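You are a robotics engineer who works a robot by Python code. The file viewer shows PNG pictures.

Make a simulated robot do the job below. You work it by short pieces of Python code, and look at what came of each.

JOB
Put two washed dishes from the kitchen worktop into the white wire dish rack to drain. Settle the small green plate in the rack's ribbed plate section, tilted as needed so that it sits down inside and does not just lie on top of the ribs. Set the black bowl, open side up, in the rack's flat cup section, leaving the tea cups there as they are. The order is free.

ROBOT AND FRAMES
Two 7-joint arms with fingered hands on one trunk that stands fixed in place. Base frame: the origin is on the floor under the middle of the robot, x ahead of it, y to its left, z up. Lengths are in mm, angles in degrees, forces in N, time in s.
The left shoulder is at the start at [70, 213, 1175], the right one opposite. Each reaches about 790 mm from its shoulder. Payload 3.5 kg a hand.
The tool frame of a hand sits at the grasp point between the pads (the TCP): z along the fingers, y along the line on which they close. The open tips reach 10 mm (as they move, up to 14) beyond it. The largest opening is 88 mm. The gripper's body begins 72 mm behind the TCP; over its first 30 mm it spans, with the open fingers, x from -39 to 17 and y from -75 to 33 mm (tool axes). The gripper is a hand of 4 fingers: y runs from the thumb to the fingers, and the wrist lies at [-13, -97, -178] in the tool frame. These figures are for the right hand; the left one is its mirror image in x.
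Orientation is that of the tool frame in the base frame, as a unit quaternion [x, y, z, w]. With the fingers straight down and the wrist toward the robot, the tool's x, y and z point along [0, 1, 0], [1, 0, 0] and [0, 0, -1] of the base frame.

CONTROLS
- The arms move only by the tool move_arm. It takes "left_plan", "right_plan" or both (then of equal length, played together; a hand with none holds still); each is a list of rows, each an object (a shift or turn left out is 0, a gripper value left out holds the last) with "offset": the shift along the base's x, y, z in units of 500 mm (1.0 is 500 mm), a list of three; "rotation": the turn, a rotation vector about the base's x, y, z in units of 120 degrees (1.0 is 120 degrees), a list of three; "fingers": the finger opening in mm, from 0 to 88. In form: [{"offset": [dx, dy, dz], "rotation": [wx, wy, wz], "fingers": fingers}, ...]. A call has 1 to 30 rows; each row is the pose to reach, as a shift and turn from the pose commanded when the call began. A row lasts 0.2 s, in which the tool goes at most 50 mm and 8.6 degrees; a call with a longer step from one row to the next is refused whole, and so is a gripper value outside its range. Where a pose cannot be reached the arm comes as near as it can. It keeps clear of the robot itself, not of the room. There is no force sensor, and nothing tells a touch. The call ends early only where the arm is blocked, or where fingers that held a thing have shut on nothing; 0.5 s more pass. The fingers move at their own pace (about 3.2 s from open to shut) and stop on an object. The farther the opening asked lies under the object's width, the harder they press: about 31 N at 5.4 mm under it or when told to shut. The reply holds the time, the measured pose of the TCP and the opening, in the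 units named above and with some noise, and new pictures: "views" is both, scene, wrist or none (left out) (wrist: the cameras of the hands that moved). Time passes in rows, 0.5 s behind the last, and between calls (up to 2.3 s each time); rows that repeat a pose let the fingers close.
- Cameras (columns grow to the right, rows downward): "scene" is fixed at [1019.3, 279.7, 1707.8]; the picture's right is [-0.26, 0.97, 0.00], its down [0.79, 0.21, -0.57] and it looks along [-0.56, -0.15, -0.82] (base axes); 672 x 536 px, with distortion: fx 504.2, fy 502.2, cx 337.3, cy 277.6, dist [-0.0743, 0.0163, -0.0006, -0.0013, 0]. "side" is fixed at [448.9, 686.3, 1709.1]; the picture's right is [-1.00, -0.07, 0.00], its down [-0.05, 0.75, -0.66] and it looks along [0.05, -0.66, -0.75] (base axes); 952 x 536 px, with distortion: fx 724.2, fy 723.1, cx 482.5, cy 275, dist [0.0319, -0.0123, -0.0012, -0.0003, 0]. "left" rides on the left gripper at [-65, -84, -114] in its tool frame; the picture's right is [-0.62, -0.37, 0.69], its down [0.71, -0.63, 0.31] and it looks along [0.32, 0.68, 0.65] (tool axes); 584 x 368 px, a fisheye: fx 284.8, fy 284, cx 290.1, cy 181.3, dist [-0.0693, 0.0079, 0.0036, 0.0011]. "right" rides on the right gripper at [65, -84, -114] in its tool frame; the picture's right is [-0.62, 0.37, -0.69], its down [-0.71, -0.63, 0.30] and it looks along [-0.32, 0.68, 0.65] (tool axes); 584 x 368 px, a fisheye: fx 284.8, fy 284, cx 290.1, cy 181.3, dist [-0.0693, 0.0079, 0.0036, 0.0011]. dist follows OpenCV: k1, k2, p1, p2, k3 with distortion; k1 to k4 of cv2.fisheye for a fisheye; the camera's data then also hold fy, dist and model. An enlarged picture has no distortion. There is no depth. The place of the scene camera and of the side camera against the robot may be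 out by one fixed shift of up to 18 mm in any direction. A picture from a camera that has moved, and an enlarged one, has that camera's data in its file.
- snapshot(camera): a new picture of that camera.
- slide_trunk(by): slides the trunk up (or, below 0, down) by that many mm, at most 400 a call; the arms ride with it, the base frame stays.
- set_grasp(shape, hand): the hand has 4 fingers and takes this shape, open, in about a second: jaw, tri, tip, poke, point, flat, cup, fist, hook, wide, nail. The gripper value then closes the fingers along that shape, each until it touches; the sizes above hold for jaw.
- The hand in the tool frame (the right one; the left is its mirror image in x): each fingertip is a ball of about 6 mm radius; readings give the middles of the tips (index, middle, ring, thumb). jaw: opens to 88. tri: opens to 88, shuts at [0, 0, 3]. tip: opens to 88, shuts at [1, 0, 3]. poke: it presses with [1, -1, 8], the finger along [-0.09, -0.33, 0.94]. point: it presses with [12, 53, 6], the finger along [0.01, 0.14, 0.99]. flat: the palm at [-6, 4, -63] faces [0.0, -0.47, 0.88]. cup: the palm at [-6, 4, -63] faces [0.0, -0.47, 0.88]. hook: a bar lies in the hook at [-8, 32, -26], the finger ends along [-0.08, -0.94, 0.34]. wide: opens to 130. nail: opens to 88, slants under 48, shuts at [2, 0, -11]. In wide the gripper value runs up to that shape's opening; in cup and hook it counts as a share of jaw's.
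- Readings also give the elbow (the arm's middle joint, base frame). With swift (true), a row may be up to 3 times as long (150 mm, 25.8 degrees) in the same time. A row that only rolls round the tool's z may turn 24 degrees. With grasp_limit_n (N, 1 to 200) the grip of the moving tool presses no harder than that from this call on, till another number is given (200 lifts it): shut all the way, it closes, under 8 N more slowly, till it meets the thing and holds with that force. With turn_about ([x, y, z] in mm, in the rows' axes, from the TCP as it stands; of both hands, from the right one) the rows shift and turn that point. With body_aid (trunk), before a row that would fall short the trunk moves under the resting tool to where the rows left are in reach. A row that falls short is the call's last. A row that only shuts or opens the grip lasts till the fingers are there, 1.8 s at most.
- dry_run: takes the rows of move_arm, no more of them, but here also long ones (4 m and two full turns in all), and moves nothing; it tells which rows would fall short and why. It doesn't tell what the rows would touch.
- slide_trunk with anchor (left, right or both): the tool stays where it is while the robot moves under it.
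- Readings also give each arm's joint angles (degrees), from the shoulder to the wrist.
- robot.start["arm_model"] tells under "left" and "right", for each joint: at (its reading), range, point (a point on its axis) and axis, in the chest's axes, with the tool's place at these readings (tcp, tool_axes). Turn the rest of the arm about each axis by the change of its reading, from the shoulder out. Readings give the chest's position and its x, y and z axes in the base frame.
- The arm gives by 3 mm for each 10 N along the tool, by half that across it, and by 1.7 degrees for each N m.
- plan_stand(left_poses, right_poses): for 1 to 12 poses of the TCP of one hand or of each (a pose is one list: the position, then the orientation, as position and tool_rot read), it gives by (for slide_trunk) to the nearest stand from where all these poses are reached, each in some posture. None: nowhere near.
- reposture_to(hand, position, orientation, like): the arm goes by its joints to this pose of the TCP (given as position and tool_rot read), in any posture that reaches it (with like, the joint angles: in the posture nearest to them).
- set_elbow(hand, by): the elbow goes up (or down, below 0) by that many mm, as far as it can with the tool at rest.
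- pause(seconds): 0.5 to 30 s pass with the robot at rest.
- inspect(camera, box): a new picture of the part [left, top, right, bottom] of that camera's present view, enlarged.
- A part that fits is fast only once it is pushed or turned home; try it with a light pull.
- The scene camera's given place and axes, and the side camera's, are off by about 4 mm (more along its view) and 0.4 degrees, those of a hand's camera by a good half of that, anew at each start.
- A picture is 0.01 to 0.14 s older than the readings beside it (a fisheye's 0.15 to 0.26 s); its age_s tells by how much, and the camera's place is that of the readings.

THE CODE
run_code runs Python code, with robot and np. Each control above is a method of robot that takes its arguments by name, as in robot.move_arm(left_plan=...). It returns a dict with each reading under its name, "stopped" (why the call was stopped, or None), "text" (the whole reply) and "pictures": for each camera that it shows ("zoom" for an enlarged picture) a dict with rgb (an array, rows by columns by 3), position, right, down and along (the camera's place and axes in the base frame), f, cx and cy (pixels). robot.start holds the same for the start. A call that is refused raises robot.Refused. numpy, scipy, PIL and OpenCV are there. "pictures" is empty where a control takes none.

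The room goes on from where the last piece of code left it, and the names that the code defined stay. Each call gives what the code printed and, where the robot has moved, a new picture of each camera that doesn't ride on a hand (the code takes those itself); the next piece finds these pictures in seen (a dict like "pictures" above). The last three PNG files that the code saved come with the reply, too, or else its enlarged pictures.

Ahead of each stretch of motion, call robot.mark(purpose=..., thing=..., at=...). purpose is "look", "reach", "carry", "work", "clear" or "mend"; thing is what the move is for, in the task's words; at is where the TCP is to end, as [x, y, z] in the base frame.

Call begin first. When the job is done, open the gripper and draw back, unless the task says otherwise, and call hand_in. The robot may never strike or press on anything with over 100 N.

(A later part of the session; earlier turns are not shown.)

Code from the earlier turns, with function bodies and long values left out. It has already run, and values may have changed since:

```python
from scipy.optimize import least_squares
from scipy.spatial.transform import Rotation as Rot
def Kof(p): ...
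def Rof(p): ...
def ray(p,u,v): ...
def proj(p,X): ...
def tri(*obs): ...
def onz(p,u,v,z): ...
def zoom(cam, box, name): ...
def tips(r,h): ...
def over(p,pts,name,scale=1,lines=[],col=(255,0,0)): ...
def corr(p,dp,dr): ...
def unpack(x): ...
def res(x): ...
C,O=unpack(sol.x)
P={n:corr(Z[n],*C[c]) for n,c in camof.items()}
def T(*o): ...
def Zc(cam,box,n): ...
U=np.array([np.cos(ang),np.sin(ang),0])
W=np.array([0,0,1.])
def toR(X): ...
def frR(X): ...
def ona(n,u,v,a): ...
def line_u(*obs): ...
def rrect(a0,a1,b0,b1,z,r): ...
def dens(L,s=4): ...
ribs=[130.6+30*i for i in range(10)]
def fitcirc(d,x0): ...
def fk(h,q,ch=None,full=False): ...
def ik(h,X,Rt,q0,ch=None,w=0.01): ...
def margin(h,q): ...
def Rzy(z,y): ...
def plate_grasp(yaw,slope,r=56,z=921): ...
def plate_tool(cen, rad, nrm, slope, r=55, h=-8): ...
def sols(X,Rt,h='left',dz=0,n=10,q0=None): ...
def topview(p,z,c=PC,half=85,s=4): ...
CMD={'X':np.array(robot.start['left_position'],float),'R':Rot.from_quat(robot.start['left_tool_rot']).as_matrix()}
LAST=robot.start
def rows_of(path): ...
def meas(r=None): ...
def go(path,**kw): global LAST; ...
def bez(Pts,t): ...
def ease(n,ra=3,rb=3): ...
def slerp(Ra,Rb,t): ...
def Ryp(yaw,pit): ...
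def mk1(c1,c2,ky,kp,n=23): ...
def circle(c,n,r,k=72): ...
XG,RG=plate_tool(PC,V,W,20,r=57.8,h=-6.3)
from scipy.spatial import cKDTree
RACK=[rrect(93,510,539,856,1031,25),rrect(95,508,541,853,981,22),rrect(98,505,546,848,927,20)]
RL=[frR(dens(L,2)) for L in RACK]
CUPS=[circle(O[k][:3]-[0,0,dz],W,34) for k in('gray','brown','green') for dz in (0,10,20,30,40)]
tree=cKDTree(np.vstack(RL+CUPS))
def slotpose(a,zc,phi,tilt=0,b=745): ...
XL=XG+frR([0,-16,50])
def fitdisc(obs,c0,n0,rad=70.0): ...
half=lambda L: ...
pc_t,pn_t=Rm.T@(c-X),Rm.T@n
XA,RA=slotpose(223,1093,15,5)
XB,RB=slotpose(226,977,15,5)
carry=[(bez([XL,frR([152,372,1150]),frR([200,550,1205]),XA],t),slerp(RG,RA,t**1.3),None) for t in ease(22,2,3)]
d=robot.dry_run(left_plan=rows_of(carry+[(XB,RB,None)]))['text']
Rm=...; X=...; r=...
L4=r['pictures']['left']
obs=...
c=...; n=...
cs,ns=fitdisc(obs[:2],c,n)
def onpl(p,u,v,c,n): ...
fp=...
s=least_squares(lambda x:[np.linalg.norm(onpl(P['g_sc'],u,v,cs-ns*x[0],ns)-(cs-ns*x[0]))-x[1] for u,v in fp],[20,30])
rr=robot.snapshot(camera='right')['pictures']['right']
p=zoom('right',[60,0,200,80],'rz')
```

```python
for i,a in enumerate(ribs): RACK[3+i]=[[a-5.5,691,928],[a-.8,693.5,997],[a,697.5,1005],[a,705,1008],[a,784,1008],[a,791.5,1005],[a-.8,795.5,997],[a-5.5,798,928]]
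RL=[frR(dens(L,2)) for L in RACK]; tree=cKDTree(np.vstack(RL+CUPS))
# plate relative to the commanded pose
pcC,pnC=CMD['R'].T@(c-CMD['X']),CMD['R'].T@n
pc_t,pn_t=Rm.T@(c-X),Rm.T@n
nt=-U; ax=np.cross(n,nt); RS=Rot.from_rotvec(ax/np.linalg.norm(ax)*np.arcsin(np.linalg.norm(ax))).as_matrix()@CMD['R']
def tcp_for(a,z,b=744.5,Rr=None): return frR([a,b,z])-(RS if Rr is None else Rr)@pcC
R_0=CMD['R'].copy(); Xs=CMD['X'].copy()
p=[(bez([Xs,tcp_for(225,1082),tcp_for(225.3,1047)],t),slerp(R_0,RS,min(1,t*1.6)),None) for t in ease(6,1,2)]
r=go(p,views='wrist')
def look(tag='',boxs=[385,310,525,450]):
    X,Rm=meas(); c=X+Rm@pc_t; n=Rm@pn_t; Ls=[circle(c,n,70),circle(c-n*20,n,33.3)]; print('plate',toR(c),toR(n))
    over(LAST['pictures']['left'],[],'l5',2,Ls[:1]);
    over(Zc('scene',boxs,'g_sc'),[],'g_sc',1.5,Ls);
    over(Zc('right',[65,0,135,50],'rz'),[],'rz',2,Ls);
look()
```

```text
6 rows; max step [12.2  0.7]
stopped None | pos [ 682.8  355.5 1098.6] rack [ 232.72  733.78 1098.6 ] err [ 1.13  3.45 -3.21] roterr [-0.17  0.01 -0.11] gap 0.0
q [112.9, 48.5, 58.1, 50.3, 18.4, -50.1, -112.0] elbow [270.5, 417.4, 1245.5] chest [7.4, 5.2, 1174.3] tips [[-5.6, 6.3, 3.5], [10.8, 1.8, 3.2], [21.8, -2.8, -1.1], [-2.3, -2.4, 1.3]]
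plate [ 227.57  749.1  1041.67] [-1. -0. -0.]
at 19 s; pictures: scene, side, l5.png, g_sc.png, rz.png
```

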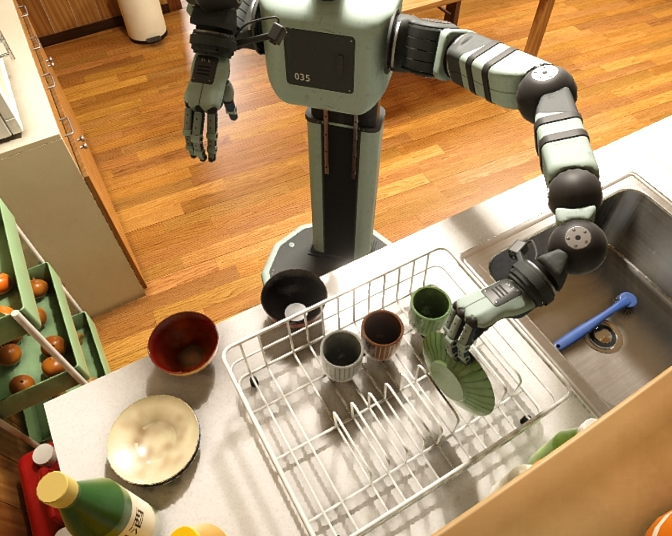

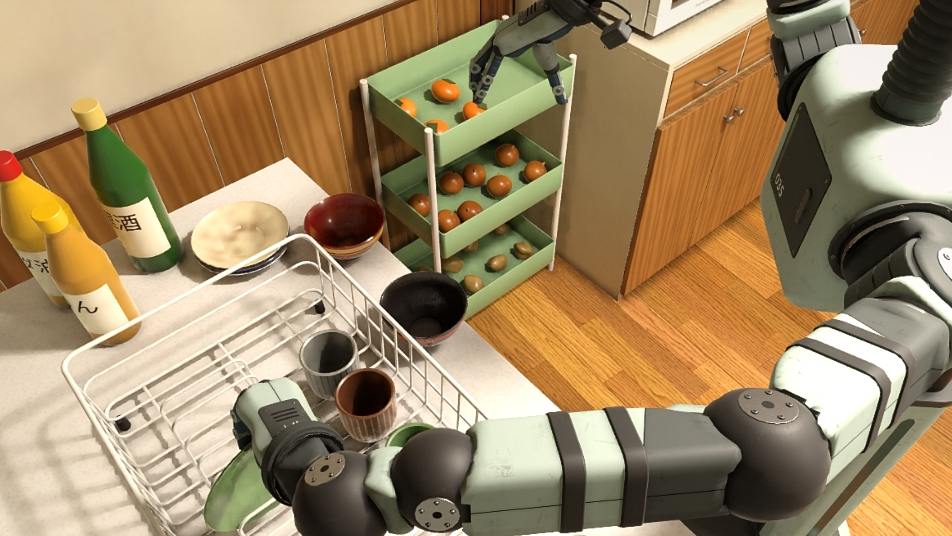

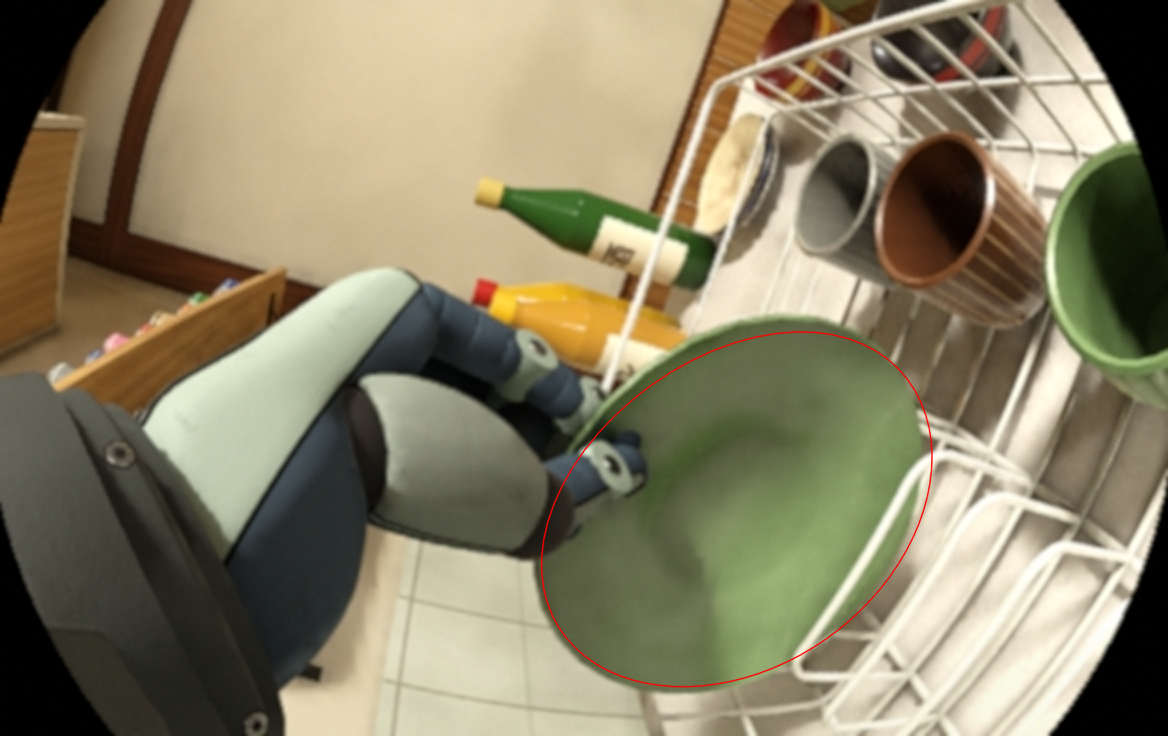

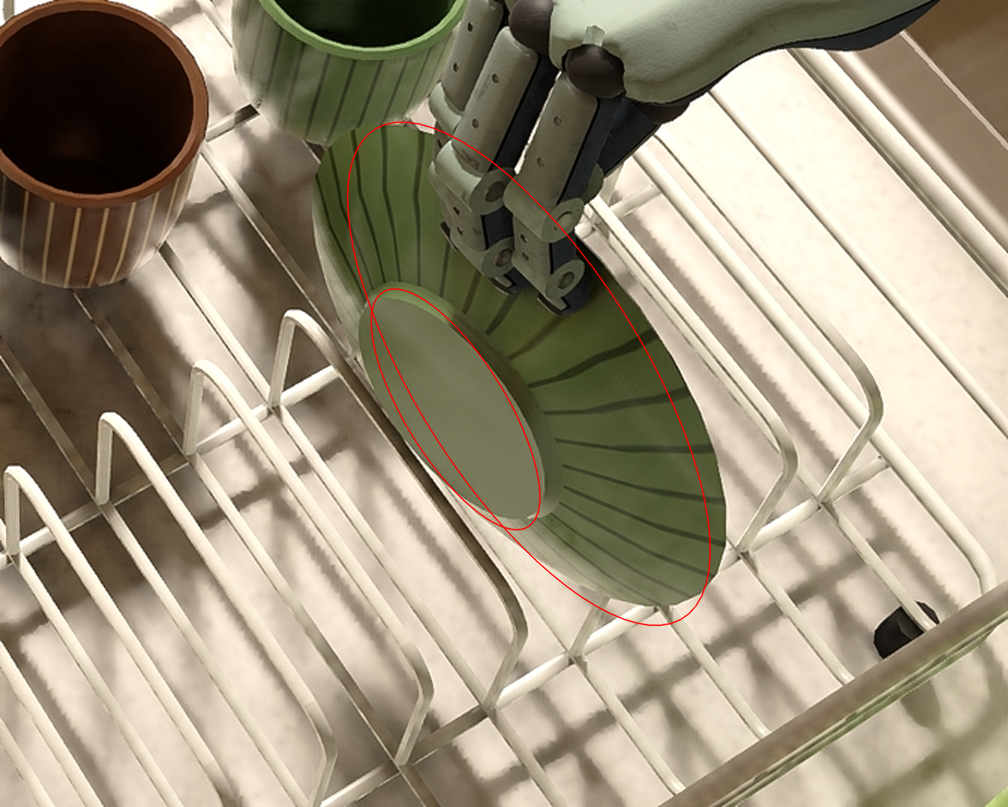

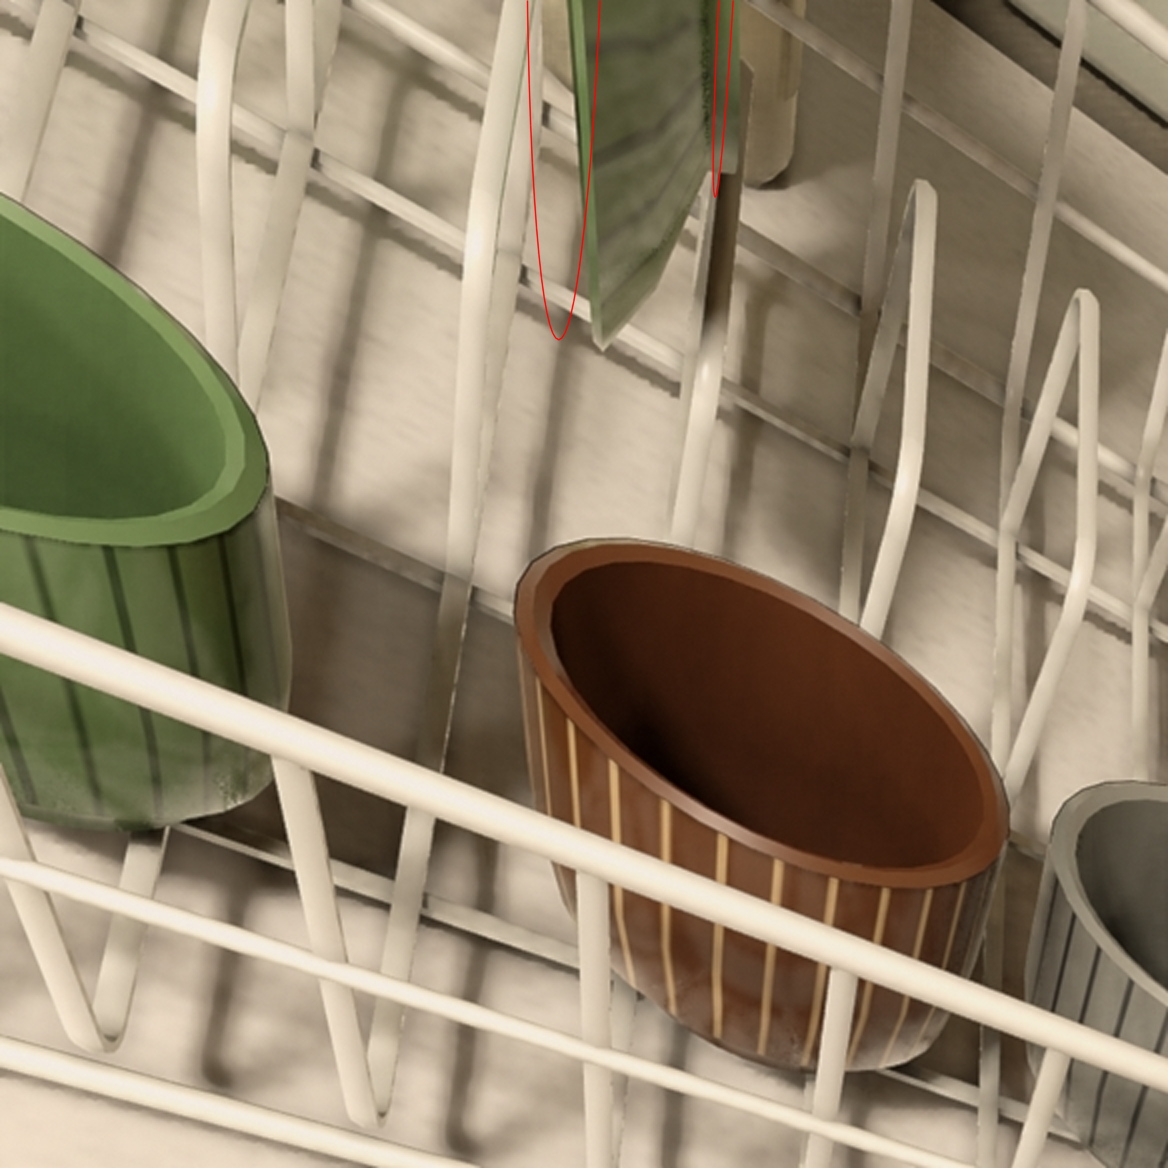

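```python
sc_=lambda L,s:[((u+.5)/s-.5,(v+.5)/s-.5) for u,v in L]
X,Rm=meas()
obs=[(P['g_sc'],sc_([(312,200),(322,158),(355,128),(400,124),(610,272),(655,330),(700,410),(722,490),(725,545),(705,588),(665,605),(620,600),(570,575),(320,270)],1.5)),
(P['rz'],sc_([(569,10),(578,150),(589,300),(598,346)],2)),
(r['pictures']['left'],half([(570,452),(620,393),(690,338),(780,315),(850,330),(900,372),(915,405),(910,520),(870,590),(750,675),(670,690),(600,675),(552,635),(534,570)]))]
for ob in (obs[:2],obs[2:],obs):
    c,n=fitdisc(ob,X+Rm@pc_t,Rm@pn_t); print(toR(c),toR(n),Rm.T@(c-X),Rm.T@n)
print(r['text'])
s=robot.snapshot(camera='left'); print(s['text'])
over(s['pictures']['left'],[],'l5',2,[circle(c,n,70)]+RL[3:9]);
over(zoom('left',[380,180,530,368],'lz'),[],'lz',2,[circle(c,n,70)]+RL[3:9]);
over(Zc('scene',[210,230,590,536],'all'),[],'all',2,[circle(c,n,70)]+RL[:13]);
```

```text
rms 0.42 max 0.88
[ 227.05  745.35 1038.42] [-0.99 -0.12 -0.05] [ -8.65 -30.77  52.59] [-0.29 -0.86 -0.42]
rms 0.44 max 0.93
[ 226.87  746.54 1045.34] [-1.   -0.06 -0.04] [ -5.43 -28.66  46.72] [-0.23 -0.88 -0.41]
rms 0.94 max 2.59
[ 228.52  746.55 1043.74] [-0.99 -0.11 -0.03] [ -5.65 -27.81  48.84] [-0.27 -0.86 -0.43]
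clock: 19.5
left_position: [682.8, 355.5, 1098.6]
left_tool_rot: [0.932, 0.263, 0.206, 0.143]
left_finger_gap: 0.0
left_shape: jaw
left_fingertips: [[-5.6, 6.3, 3.5], [10.8, 1.8, 3.2], [21.8, -2.8, -1.1], [-2.3, -2.4, 1.3]]
left_joint angles: [112.9, 48.5, 58.1, 50.3, 18.4, -50.1, -112.0]
left_elbow: [270.5, 417.4, 1245.5]
right_position: [465.2, -54.5, 1201.1]
right_tool_rot: [0.707, 0.708, -0.005, -0.001]
right_finger_gap: 87.9
right_shape: jaw
right_fingertips: [[4.8, 48.9, 2.2], [-9.1, 49.5, 2.8], [-22.9, 49.5, 0.4], [0.1, -49.5, 1.5]]
right_joint angles: [155.6, 16.5, 64.7, 105.5, 66.8, -22.0, -2.6]
right_elbow: [202.6, -272.7, 1432.7]
left joints allow a turn about the tool's z of: [20.0, -150.0]
trunk travel left (down, up): [-738.0, 102.0]
chest position: [7.4, 5.2, 1174.3]
chest axes: [[1.0, 0.0004, -0.0067], [-0.0005, 1.0, -0.0036], [0.0067, 0.0036, 1.0]]
taken
at 19 s; pictures: l5.png, lz.png, all.png
```

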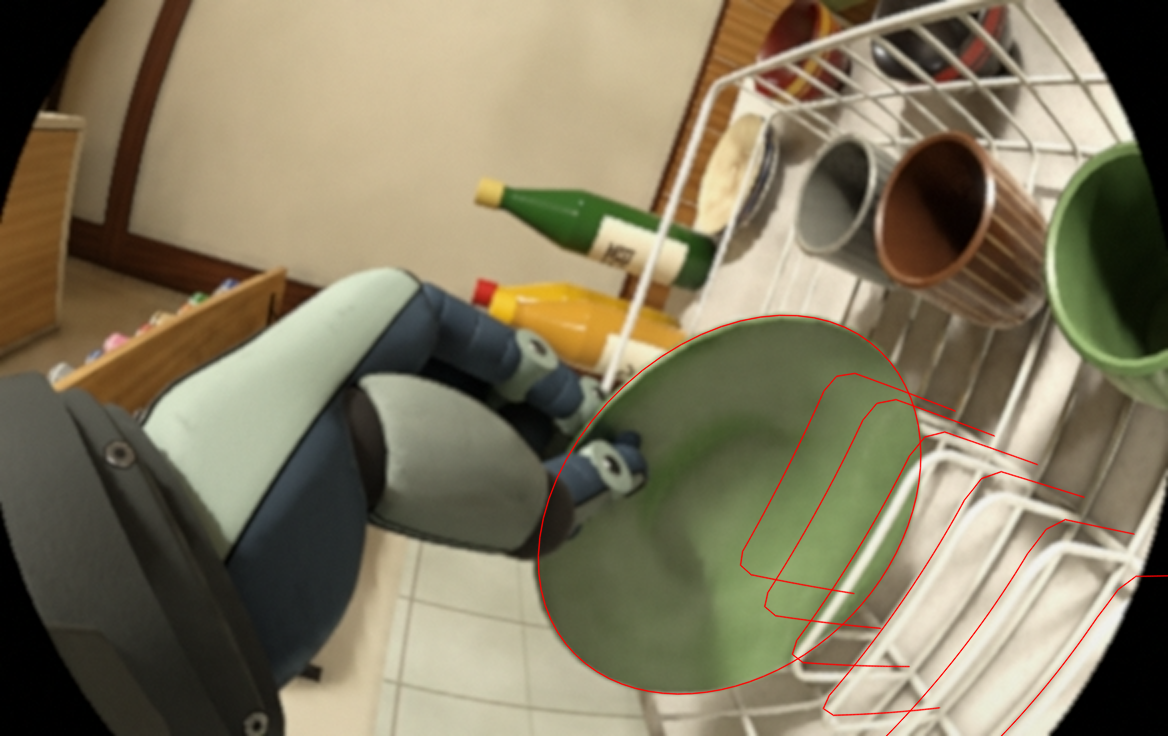

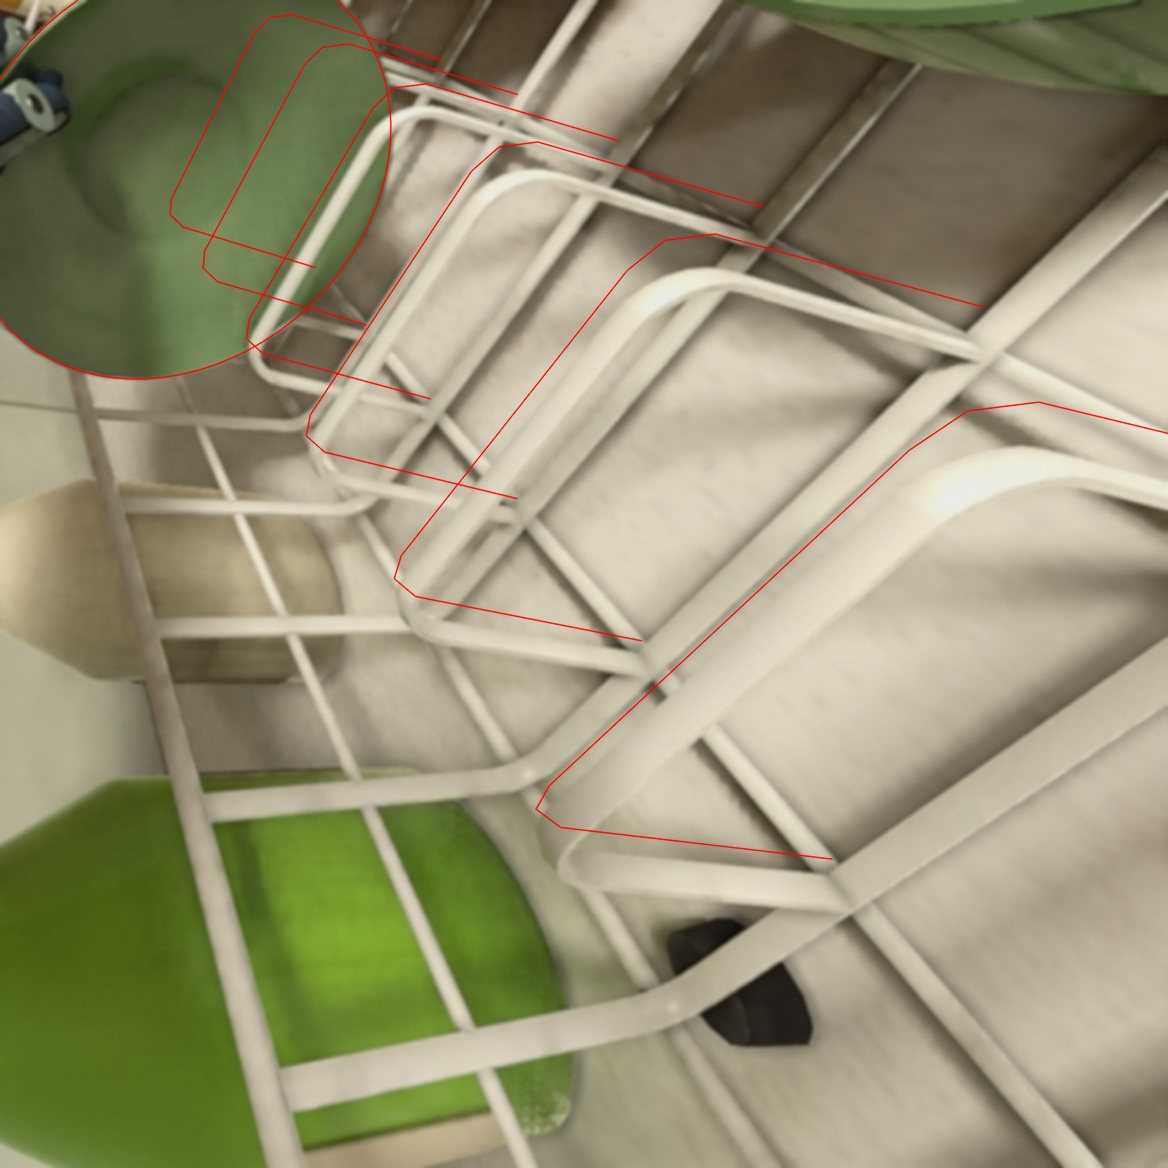

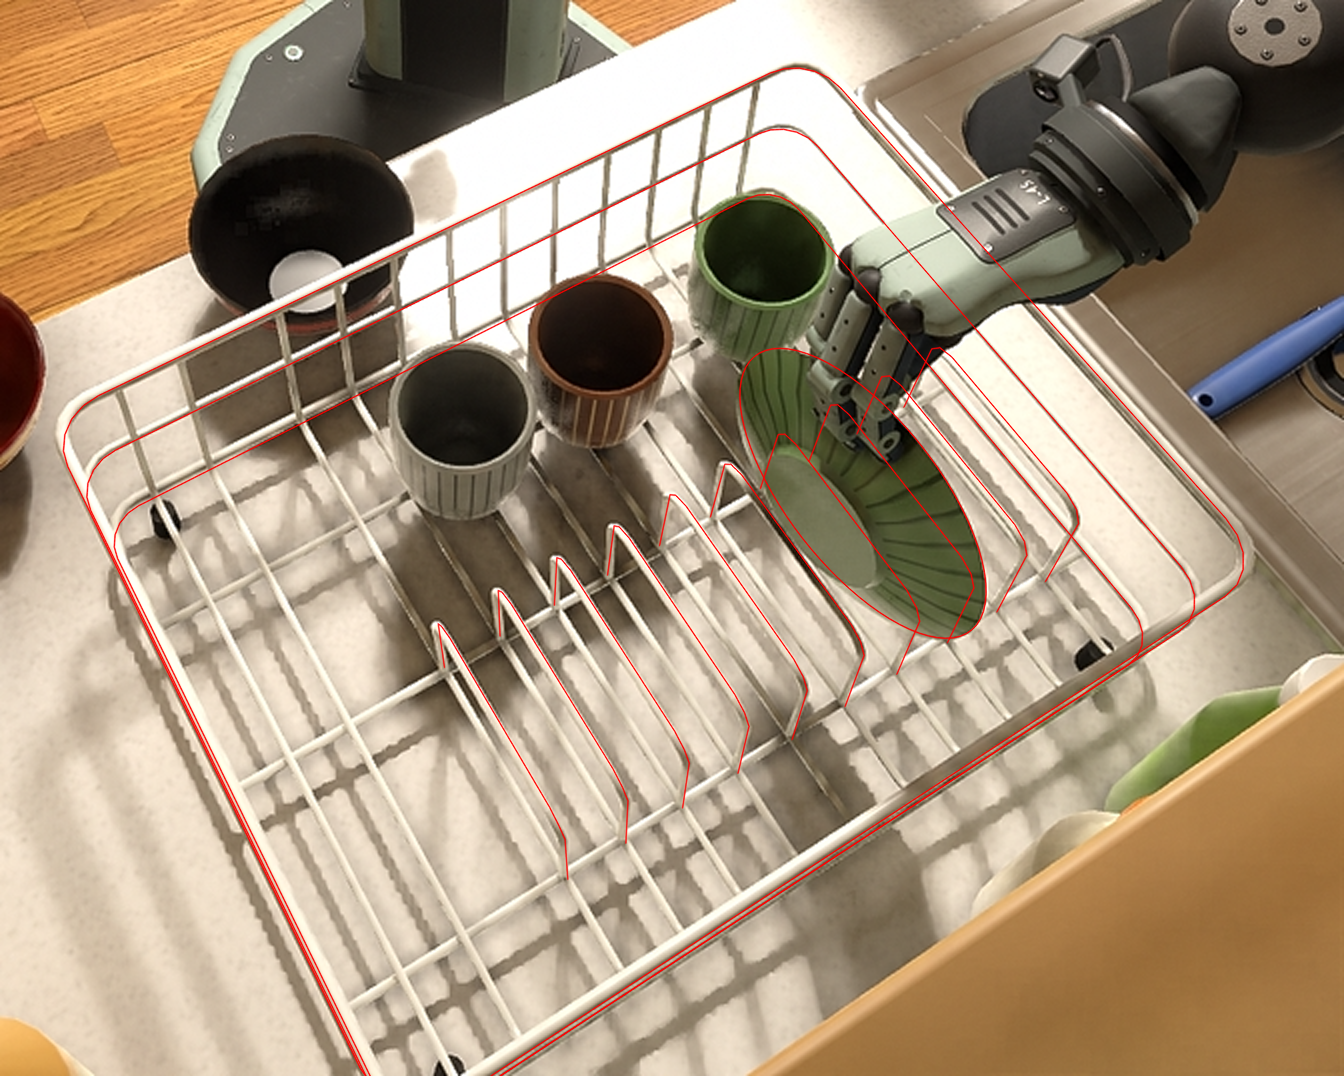

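```python
r=robot.pause(seconds=1.0); print(r['text'])
LAST=robot.snapshot(camera='left'); X,Rm=meas(); print(toR(X),toR(X-CMD['X']))
look()
over(LAST['pictures']['left'],[],'l5',2,[circle(X+Rm@pc_t,Rm@pn_t,70)]+RL[3:7]);
```

```text
clock: 20.5
left_position: [679.4, 352.8, 1102.8]
left_tool_rot: [0.931, 0.264, 0.207, 0.143]
left_finger_gap: 0.0
left_shape: jaw
left_fingertips: [[-5.6, 6.3, 3.5], [10.8, 1.8, 3.2], [21.8, -2.8, -1.1], [-1.7, -3.5, 1.3]]
left_joint angles: [113.0, 48.7, 58.2, 50.7, 18.5, -49.6, -111.7]
left_elbow: [272.2, 418.8, 1248.3]
right_position: [460.8, -58.8, 1203.5]
right_tool_rot: [0.707, 0.707, -0.001, 0.0]
right_finger_gap: 87.9
right_shape: jaw
right_fingertips: [[4.8, 48.9, 2.2], [-9.1, 49.5, 2.8], [-22.9, 49.5, 0.4], [0.1, -49.5, 1.5]]
right_joint angles: [155.8, 16.7, 64.7, 105.9, 66.8, -22.0, -2.5]
right_elbow: [200.0, -271.3, 1435.3]
trunk travel left (down, up): [-738.0, 102.0]
chest position: [3.4, 0.8, 1175.2]
chest axes: [[1.0, 0.0, -0.0034], [0.0, 1.0, -0.0012], [0.0034, 0.0012, 1.0]]
Traceback (most recent call last):
  File "code25", line 3, in <module>
    LAST=robot.snapshot(camera='left'); X,Rm=meas(); print(toR(X),toR(X-CMD['X']))
                                             ~~~~^^
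  File "code14", line 14, in meas
    r=r or LAST; return np.array(r['left_position'],float),Rot.from_quat(r['left_tool_rot']).as_matrix()
                                 ~^^^^^^^^^^^^^^^^^
KeyError: 'left_position'
at 20 s; pictures: scene, side
```

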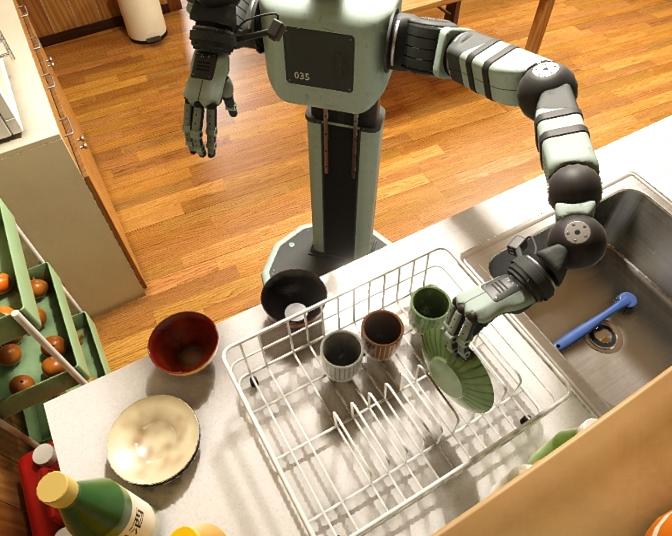

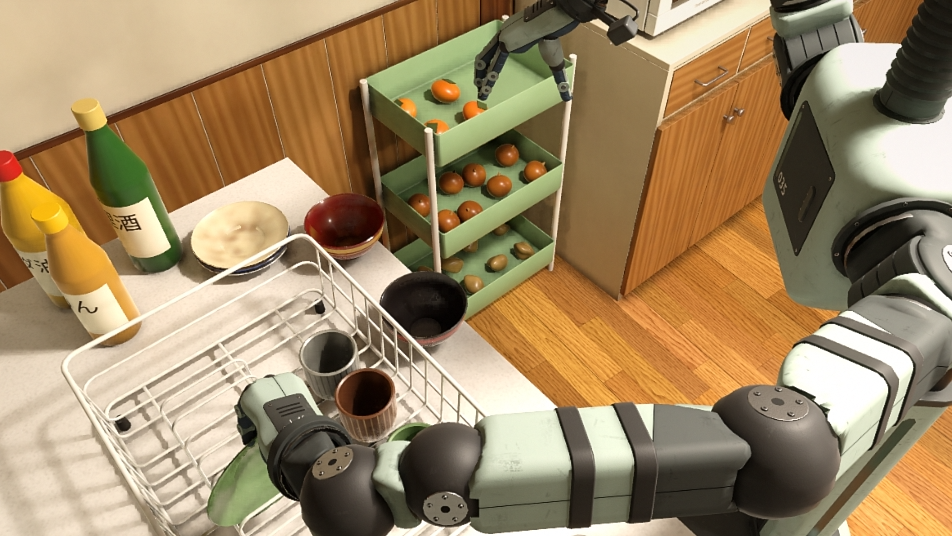

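```python
snap=LAST; LAST=dict(r); LAST['pictures']=snap['pictures']
X,Rm=meas(); print(toR(X),toR(X-CMD['X']))
look()
over(LAST['pictures']['left'],[],'l5',2,[circle(X+Rm@pc_t,Rm@pn_t,70)]+RL[3:7]);
```

```text
[ 232.21  729.47 1102.8 ] [ 0.63 -0.86  0.99]
plate [ 227.12  744.85 1045.88] [-1. -0. -0.]
at 20 s; pictures: g_sc.png, rz.png, l5.png
```

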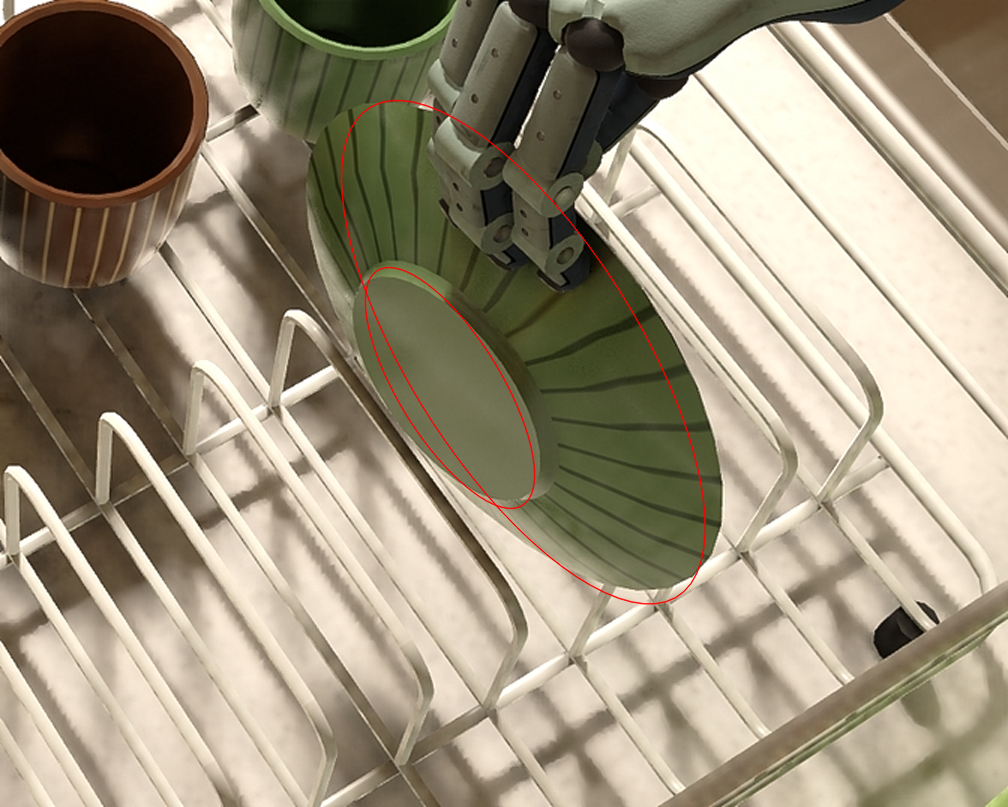

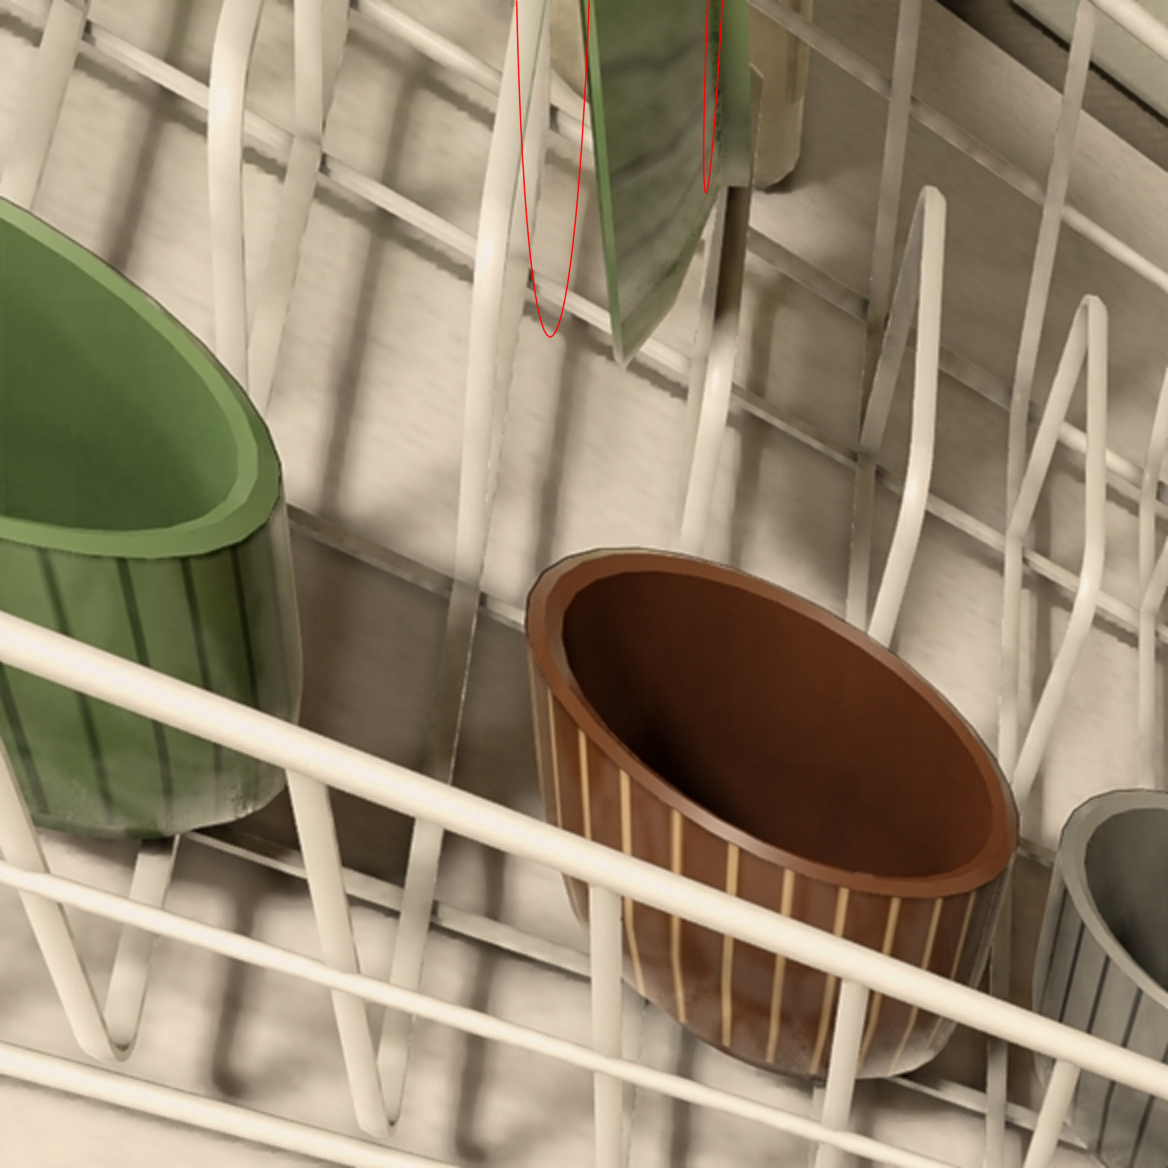

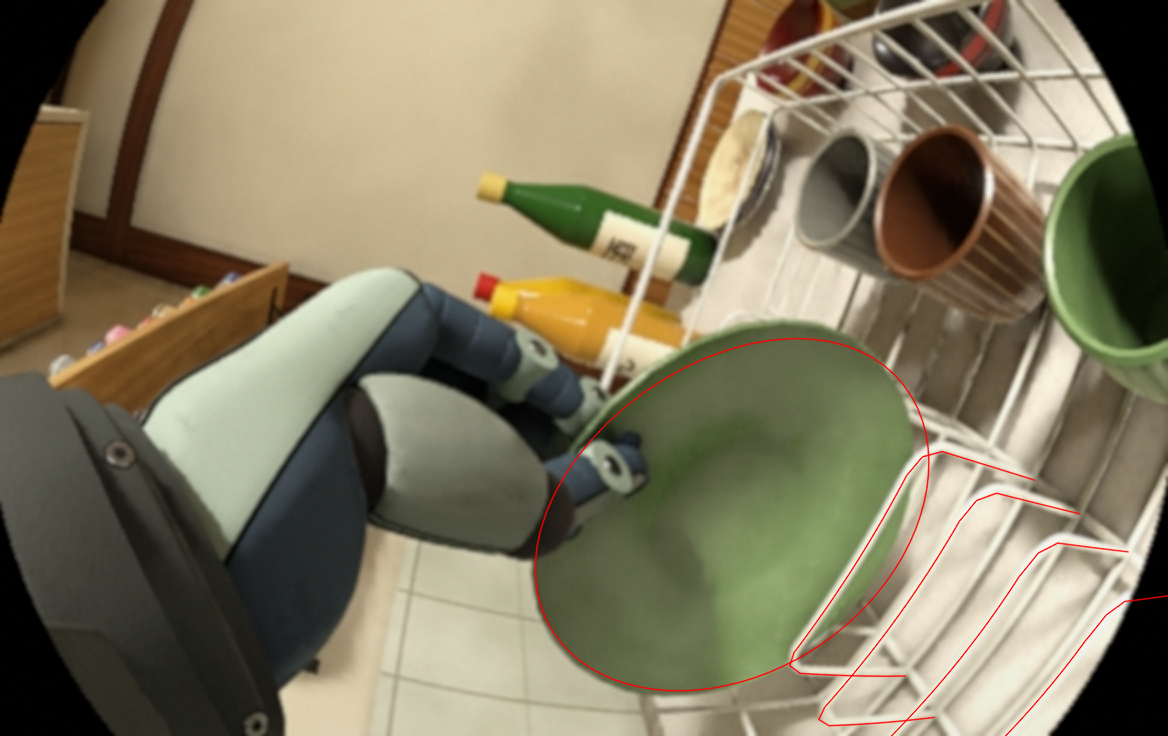

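```python
obs=[(P['g_sc'],sc_([(305,185),(316,140),(350,108),(395,102),(605,250),(650,308),(695,390),(718,470),(721,525),(702,570),(660,590),(615,585),(565,561),(313,250)],1.5)),
(P['rz'],sc_([(582,10),(595,150),(609,300),(617,360)],2)),
(LAST['pictures']['left'],half([(568,452),(620,393),(690,343),(780,320),(850,336),(895,378),(912,420),(900,525),(862,597),(750,678),(670,694),(600,679),(552,640),(532,575)]))]
for ob in (obs[:2],obs[2:],obs):
    c,n=fitdisc(ob,X+Rm@pc_t,Rm@pn_t); print(toR(c),toR(n),Rm.T@(c-X),Rm.T@n)
prof=[(70,0.3),(70,-1.5),(63,-5),(56,-9),(45,-12.5),(34,-15),(33.3,-20),(25,-20),(15,-20),(5,-20)]
def platepts(c,n): return np.vstack([circle(c+n*h,n,rr,180) for rr,h in prof])
t_cv=cKDTree(frR(dens(RACK[3+3],.5))); t_cx=cKDTree(frR(dens(RACK[3+4],.5)))
def clr(c,n):
    q=platepts(c,n); return round(t_cv.query(q)[0].min()-1.8,1),round(t_cx.query(q)[0].min()-1.8,1)
print('now',clr(c,n))
for tl in (0,.06):
  for z in (1045,1040,1030,1015,1000,985):
    print(tl,z,[(a,*map(float,clr(frR([a,744.5,z]),frR([-1,0,-tl])/np.hypot(1,tl)))) for a in (222,224,226,228)])
over(Zc('side',[180,400,350,536],'g_sd'),[],'g_sd',1,[circle(c,n,70)]);
```

```text
rms 0.35 max 0.84
[ 229.43  743.18 1047.55] [-0.99 -0.12 -0.05] [ -4.72 -27.    49.98] [-0.29 -0.86 -0.41]
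rms 0.3 max 0.67
[ 228.24  741.85 1048.36] [-0.99 -0.09 -0.06] [ -5.91 -27.37  48.46] [-0.26 -0.88 -0.4 ]
rms 0.54 max 1.39
[ 229.34  742.53 1047.62] [-0.99 -0.11 -0.05] [ -5.32 -26.86  49.73] [-0.28 -0.87 -0.41]
now (np.float64(3.8), np.float64(2.6))
0 1045 [(222, 0.1, 7.6), (224, 2.1, 5.8), (226, 4.1, 4.1), (228, 6.1, 2.7)]
0 1040 [(222, 0.4, 6.8), (224, 2.4, 4.8), (226, 4.4, 2.8), (228, 6.4, 0.8)]
0 1030 [(222, 1.1, 6.8), (224, 3.1, 4.8), (226, 5.1, 2.8), (228, 7.1, 0.8)]
0 1015 [(222, 2.1, 6.8), (224, 4.0, 4.8), (226, 6.0, 2.8), (228, 8.0, 0.8)]
0 1000 [(222, 3.0, 6.8), (224, 5.0, 4.8), (226, 7.0, 2.8), (228, 9.0, 0.8)]
0 985 [(222, 4.0, 6.8), (224, 6.0, 4.8), (226, 8.0, 2.8), (228, 10.0, 0.8)]
0.06 1045 [(222, 2.9, 6.5), (224, 4.9, 5.0), (226, 6.9, 3.8), (228, 8.9, 3.2)]
0.06 1040 [(222, 3.2, 4.8), (224, 5.2, 2.8), (226, 7.2, 0.8), (228, 9.2, -1.2)]
0.06 1030 [(222, 3.9, 5.4), (224, 5.8, 3.4), (226, 7.8, 1.4), (228, 9.8, -0.6)]
0.06 1015 [(222, 4.8, 6.3), (224, 6.8, 4.3), (226, 8.7, 2.3), (228, 10.7, 0.3)]
0.06 1000 [(222, 5.7, 7.2), (224, 7.7, 5.2), (226, 9.7, 3.2), (228, 11.6, 1.2)]
0.06 985 [(222, 6.7, 8.1), (224, 8.6, 6.1), (226, 10.6, 4.1), (228, 12.6, 2.1)]
at 20 s; pictures: g_sd.png
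```

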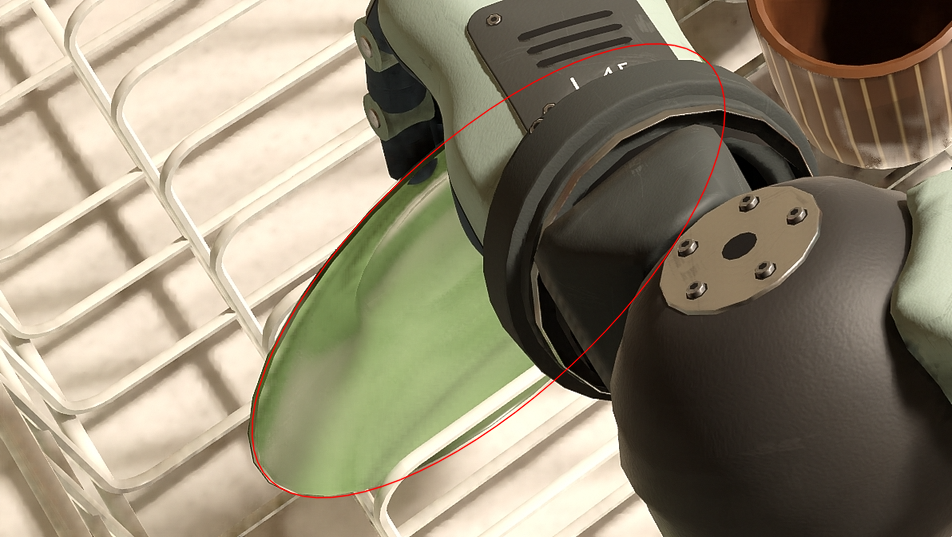

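```python
pc_t,pn_t=Rm.T@(c-X),Rm.T@n
pcC=pc_t.copy()
nt=frR([-1,-0.005,-0.05]); nt/=np.linalg.norm(nt); ax=np.cross(n,nt); RS=Rot.from_rotvec(ax/np.linalg.norm(ax)*np.arcsin(np.linalg.norm(ax))).as_matrix()@CMD['R']
R_0=CMD['R'].copy(); c0=toR(CMD['X']+R_0@pcC); print(c0)
p=[]
for (a,b,z,t) in [(227.3,743.7,1046.3,.25),(225.2,744,1045.5,.65),(223.6,744.5,1044,1),(223.2,744.5,1040.5,1),(223.2,744.5,1036,1),(223.4,744.5,1031,1),(223.6,744.5,1027,1),(223.6,744.5,1025,1)]:
    Rr=slerp(R_0,RS,t); p.append((tcp_for(a,z,b,Rr),Rr,None))
r=go(p,views='wrist'); look()
```

```text
[ 228.64  743.48 1046.66]
8 rows; max step [5.  2.5]
stopped None | pos [ 674.1  359.  1081.6] rack [ 224.08  730.12 1081.6 ] err [-1.23 -0.68  1.53] roterr [-0.14  0.22  0.14] gap 0.0
q [108.3, 46.0, 57.0, 42.4, 14.0, -59.8, -114.0] elbow [287.9, 408.5, 1229.8] chest [3.6, 1.0, 1175.2] tips [[-5.6, 6.3, 3.5], [7.3, 1.7, 2.7], [23.1, -3.0, -0.2], [-1.7, -3.5, 1.3]]
plate [ 222.13  743.68 1026.5 ] [-1.   -0.01 -0.04]
at 22 s; pictures: scene, side, l5.png, g_sc.png, rz.png
```

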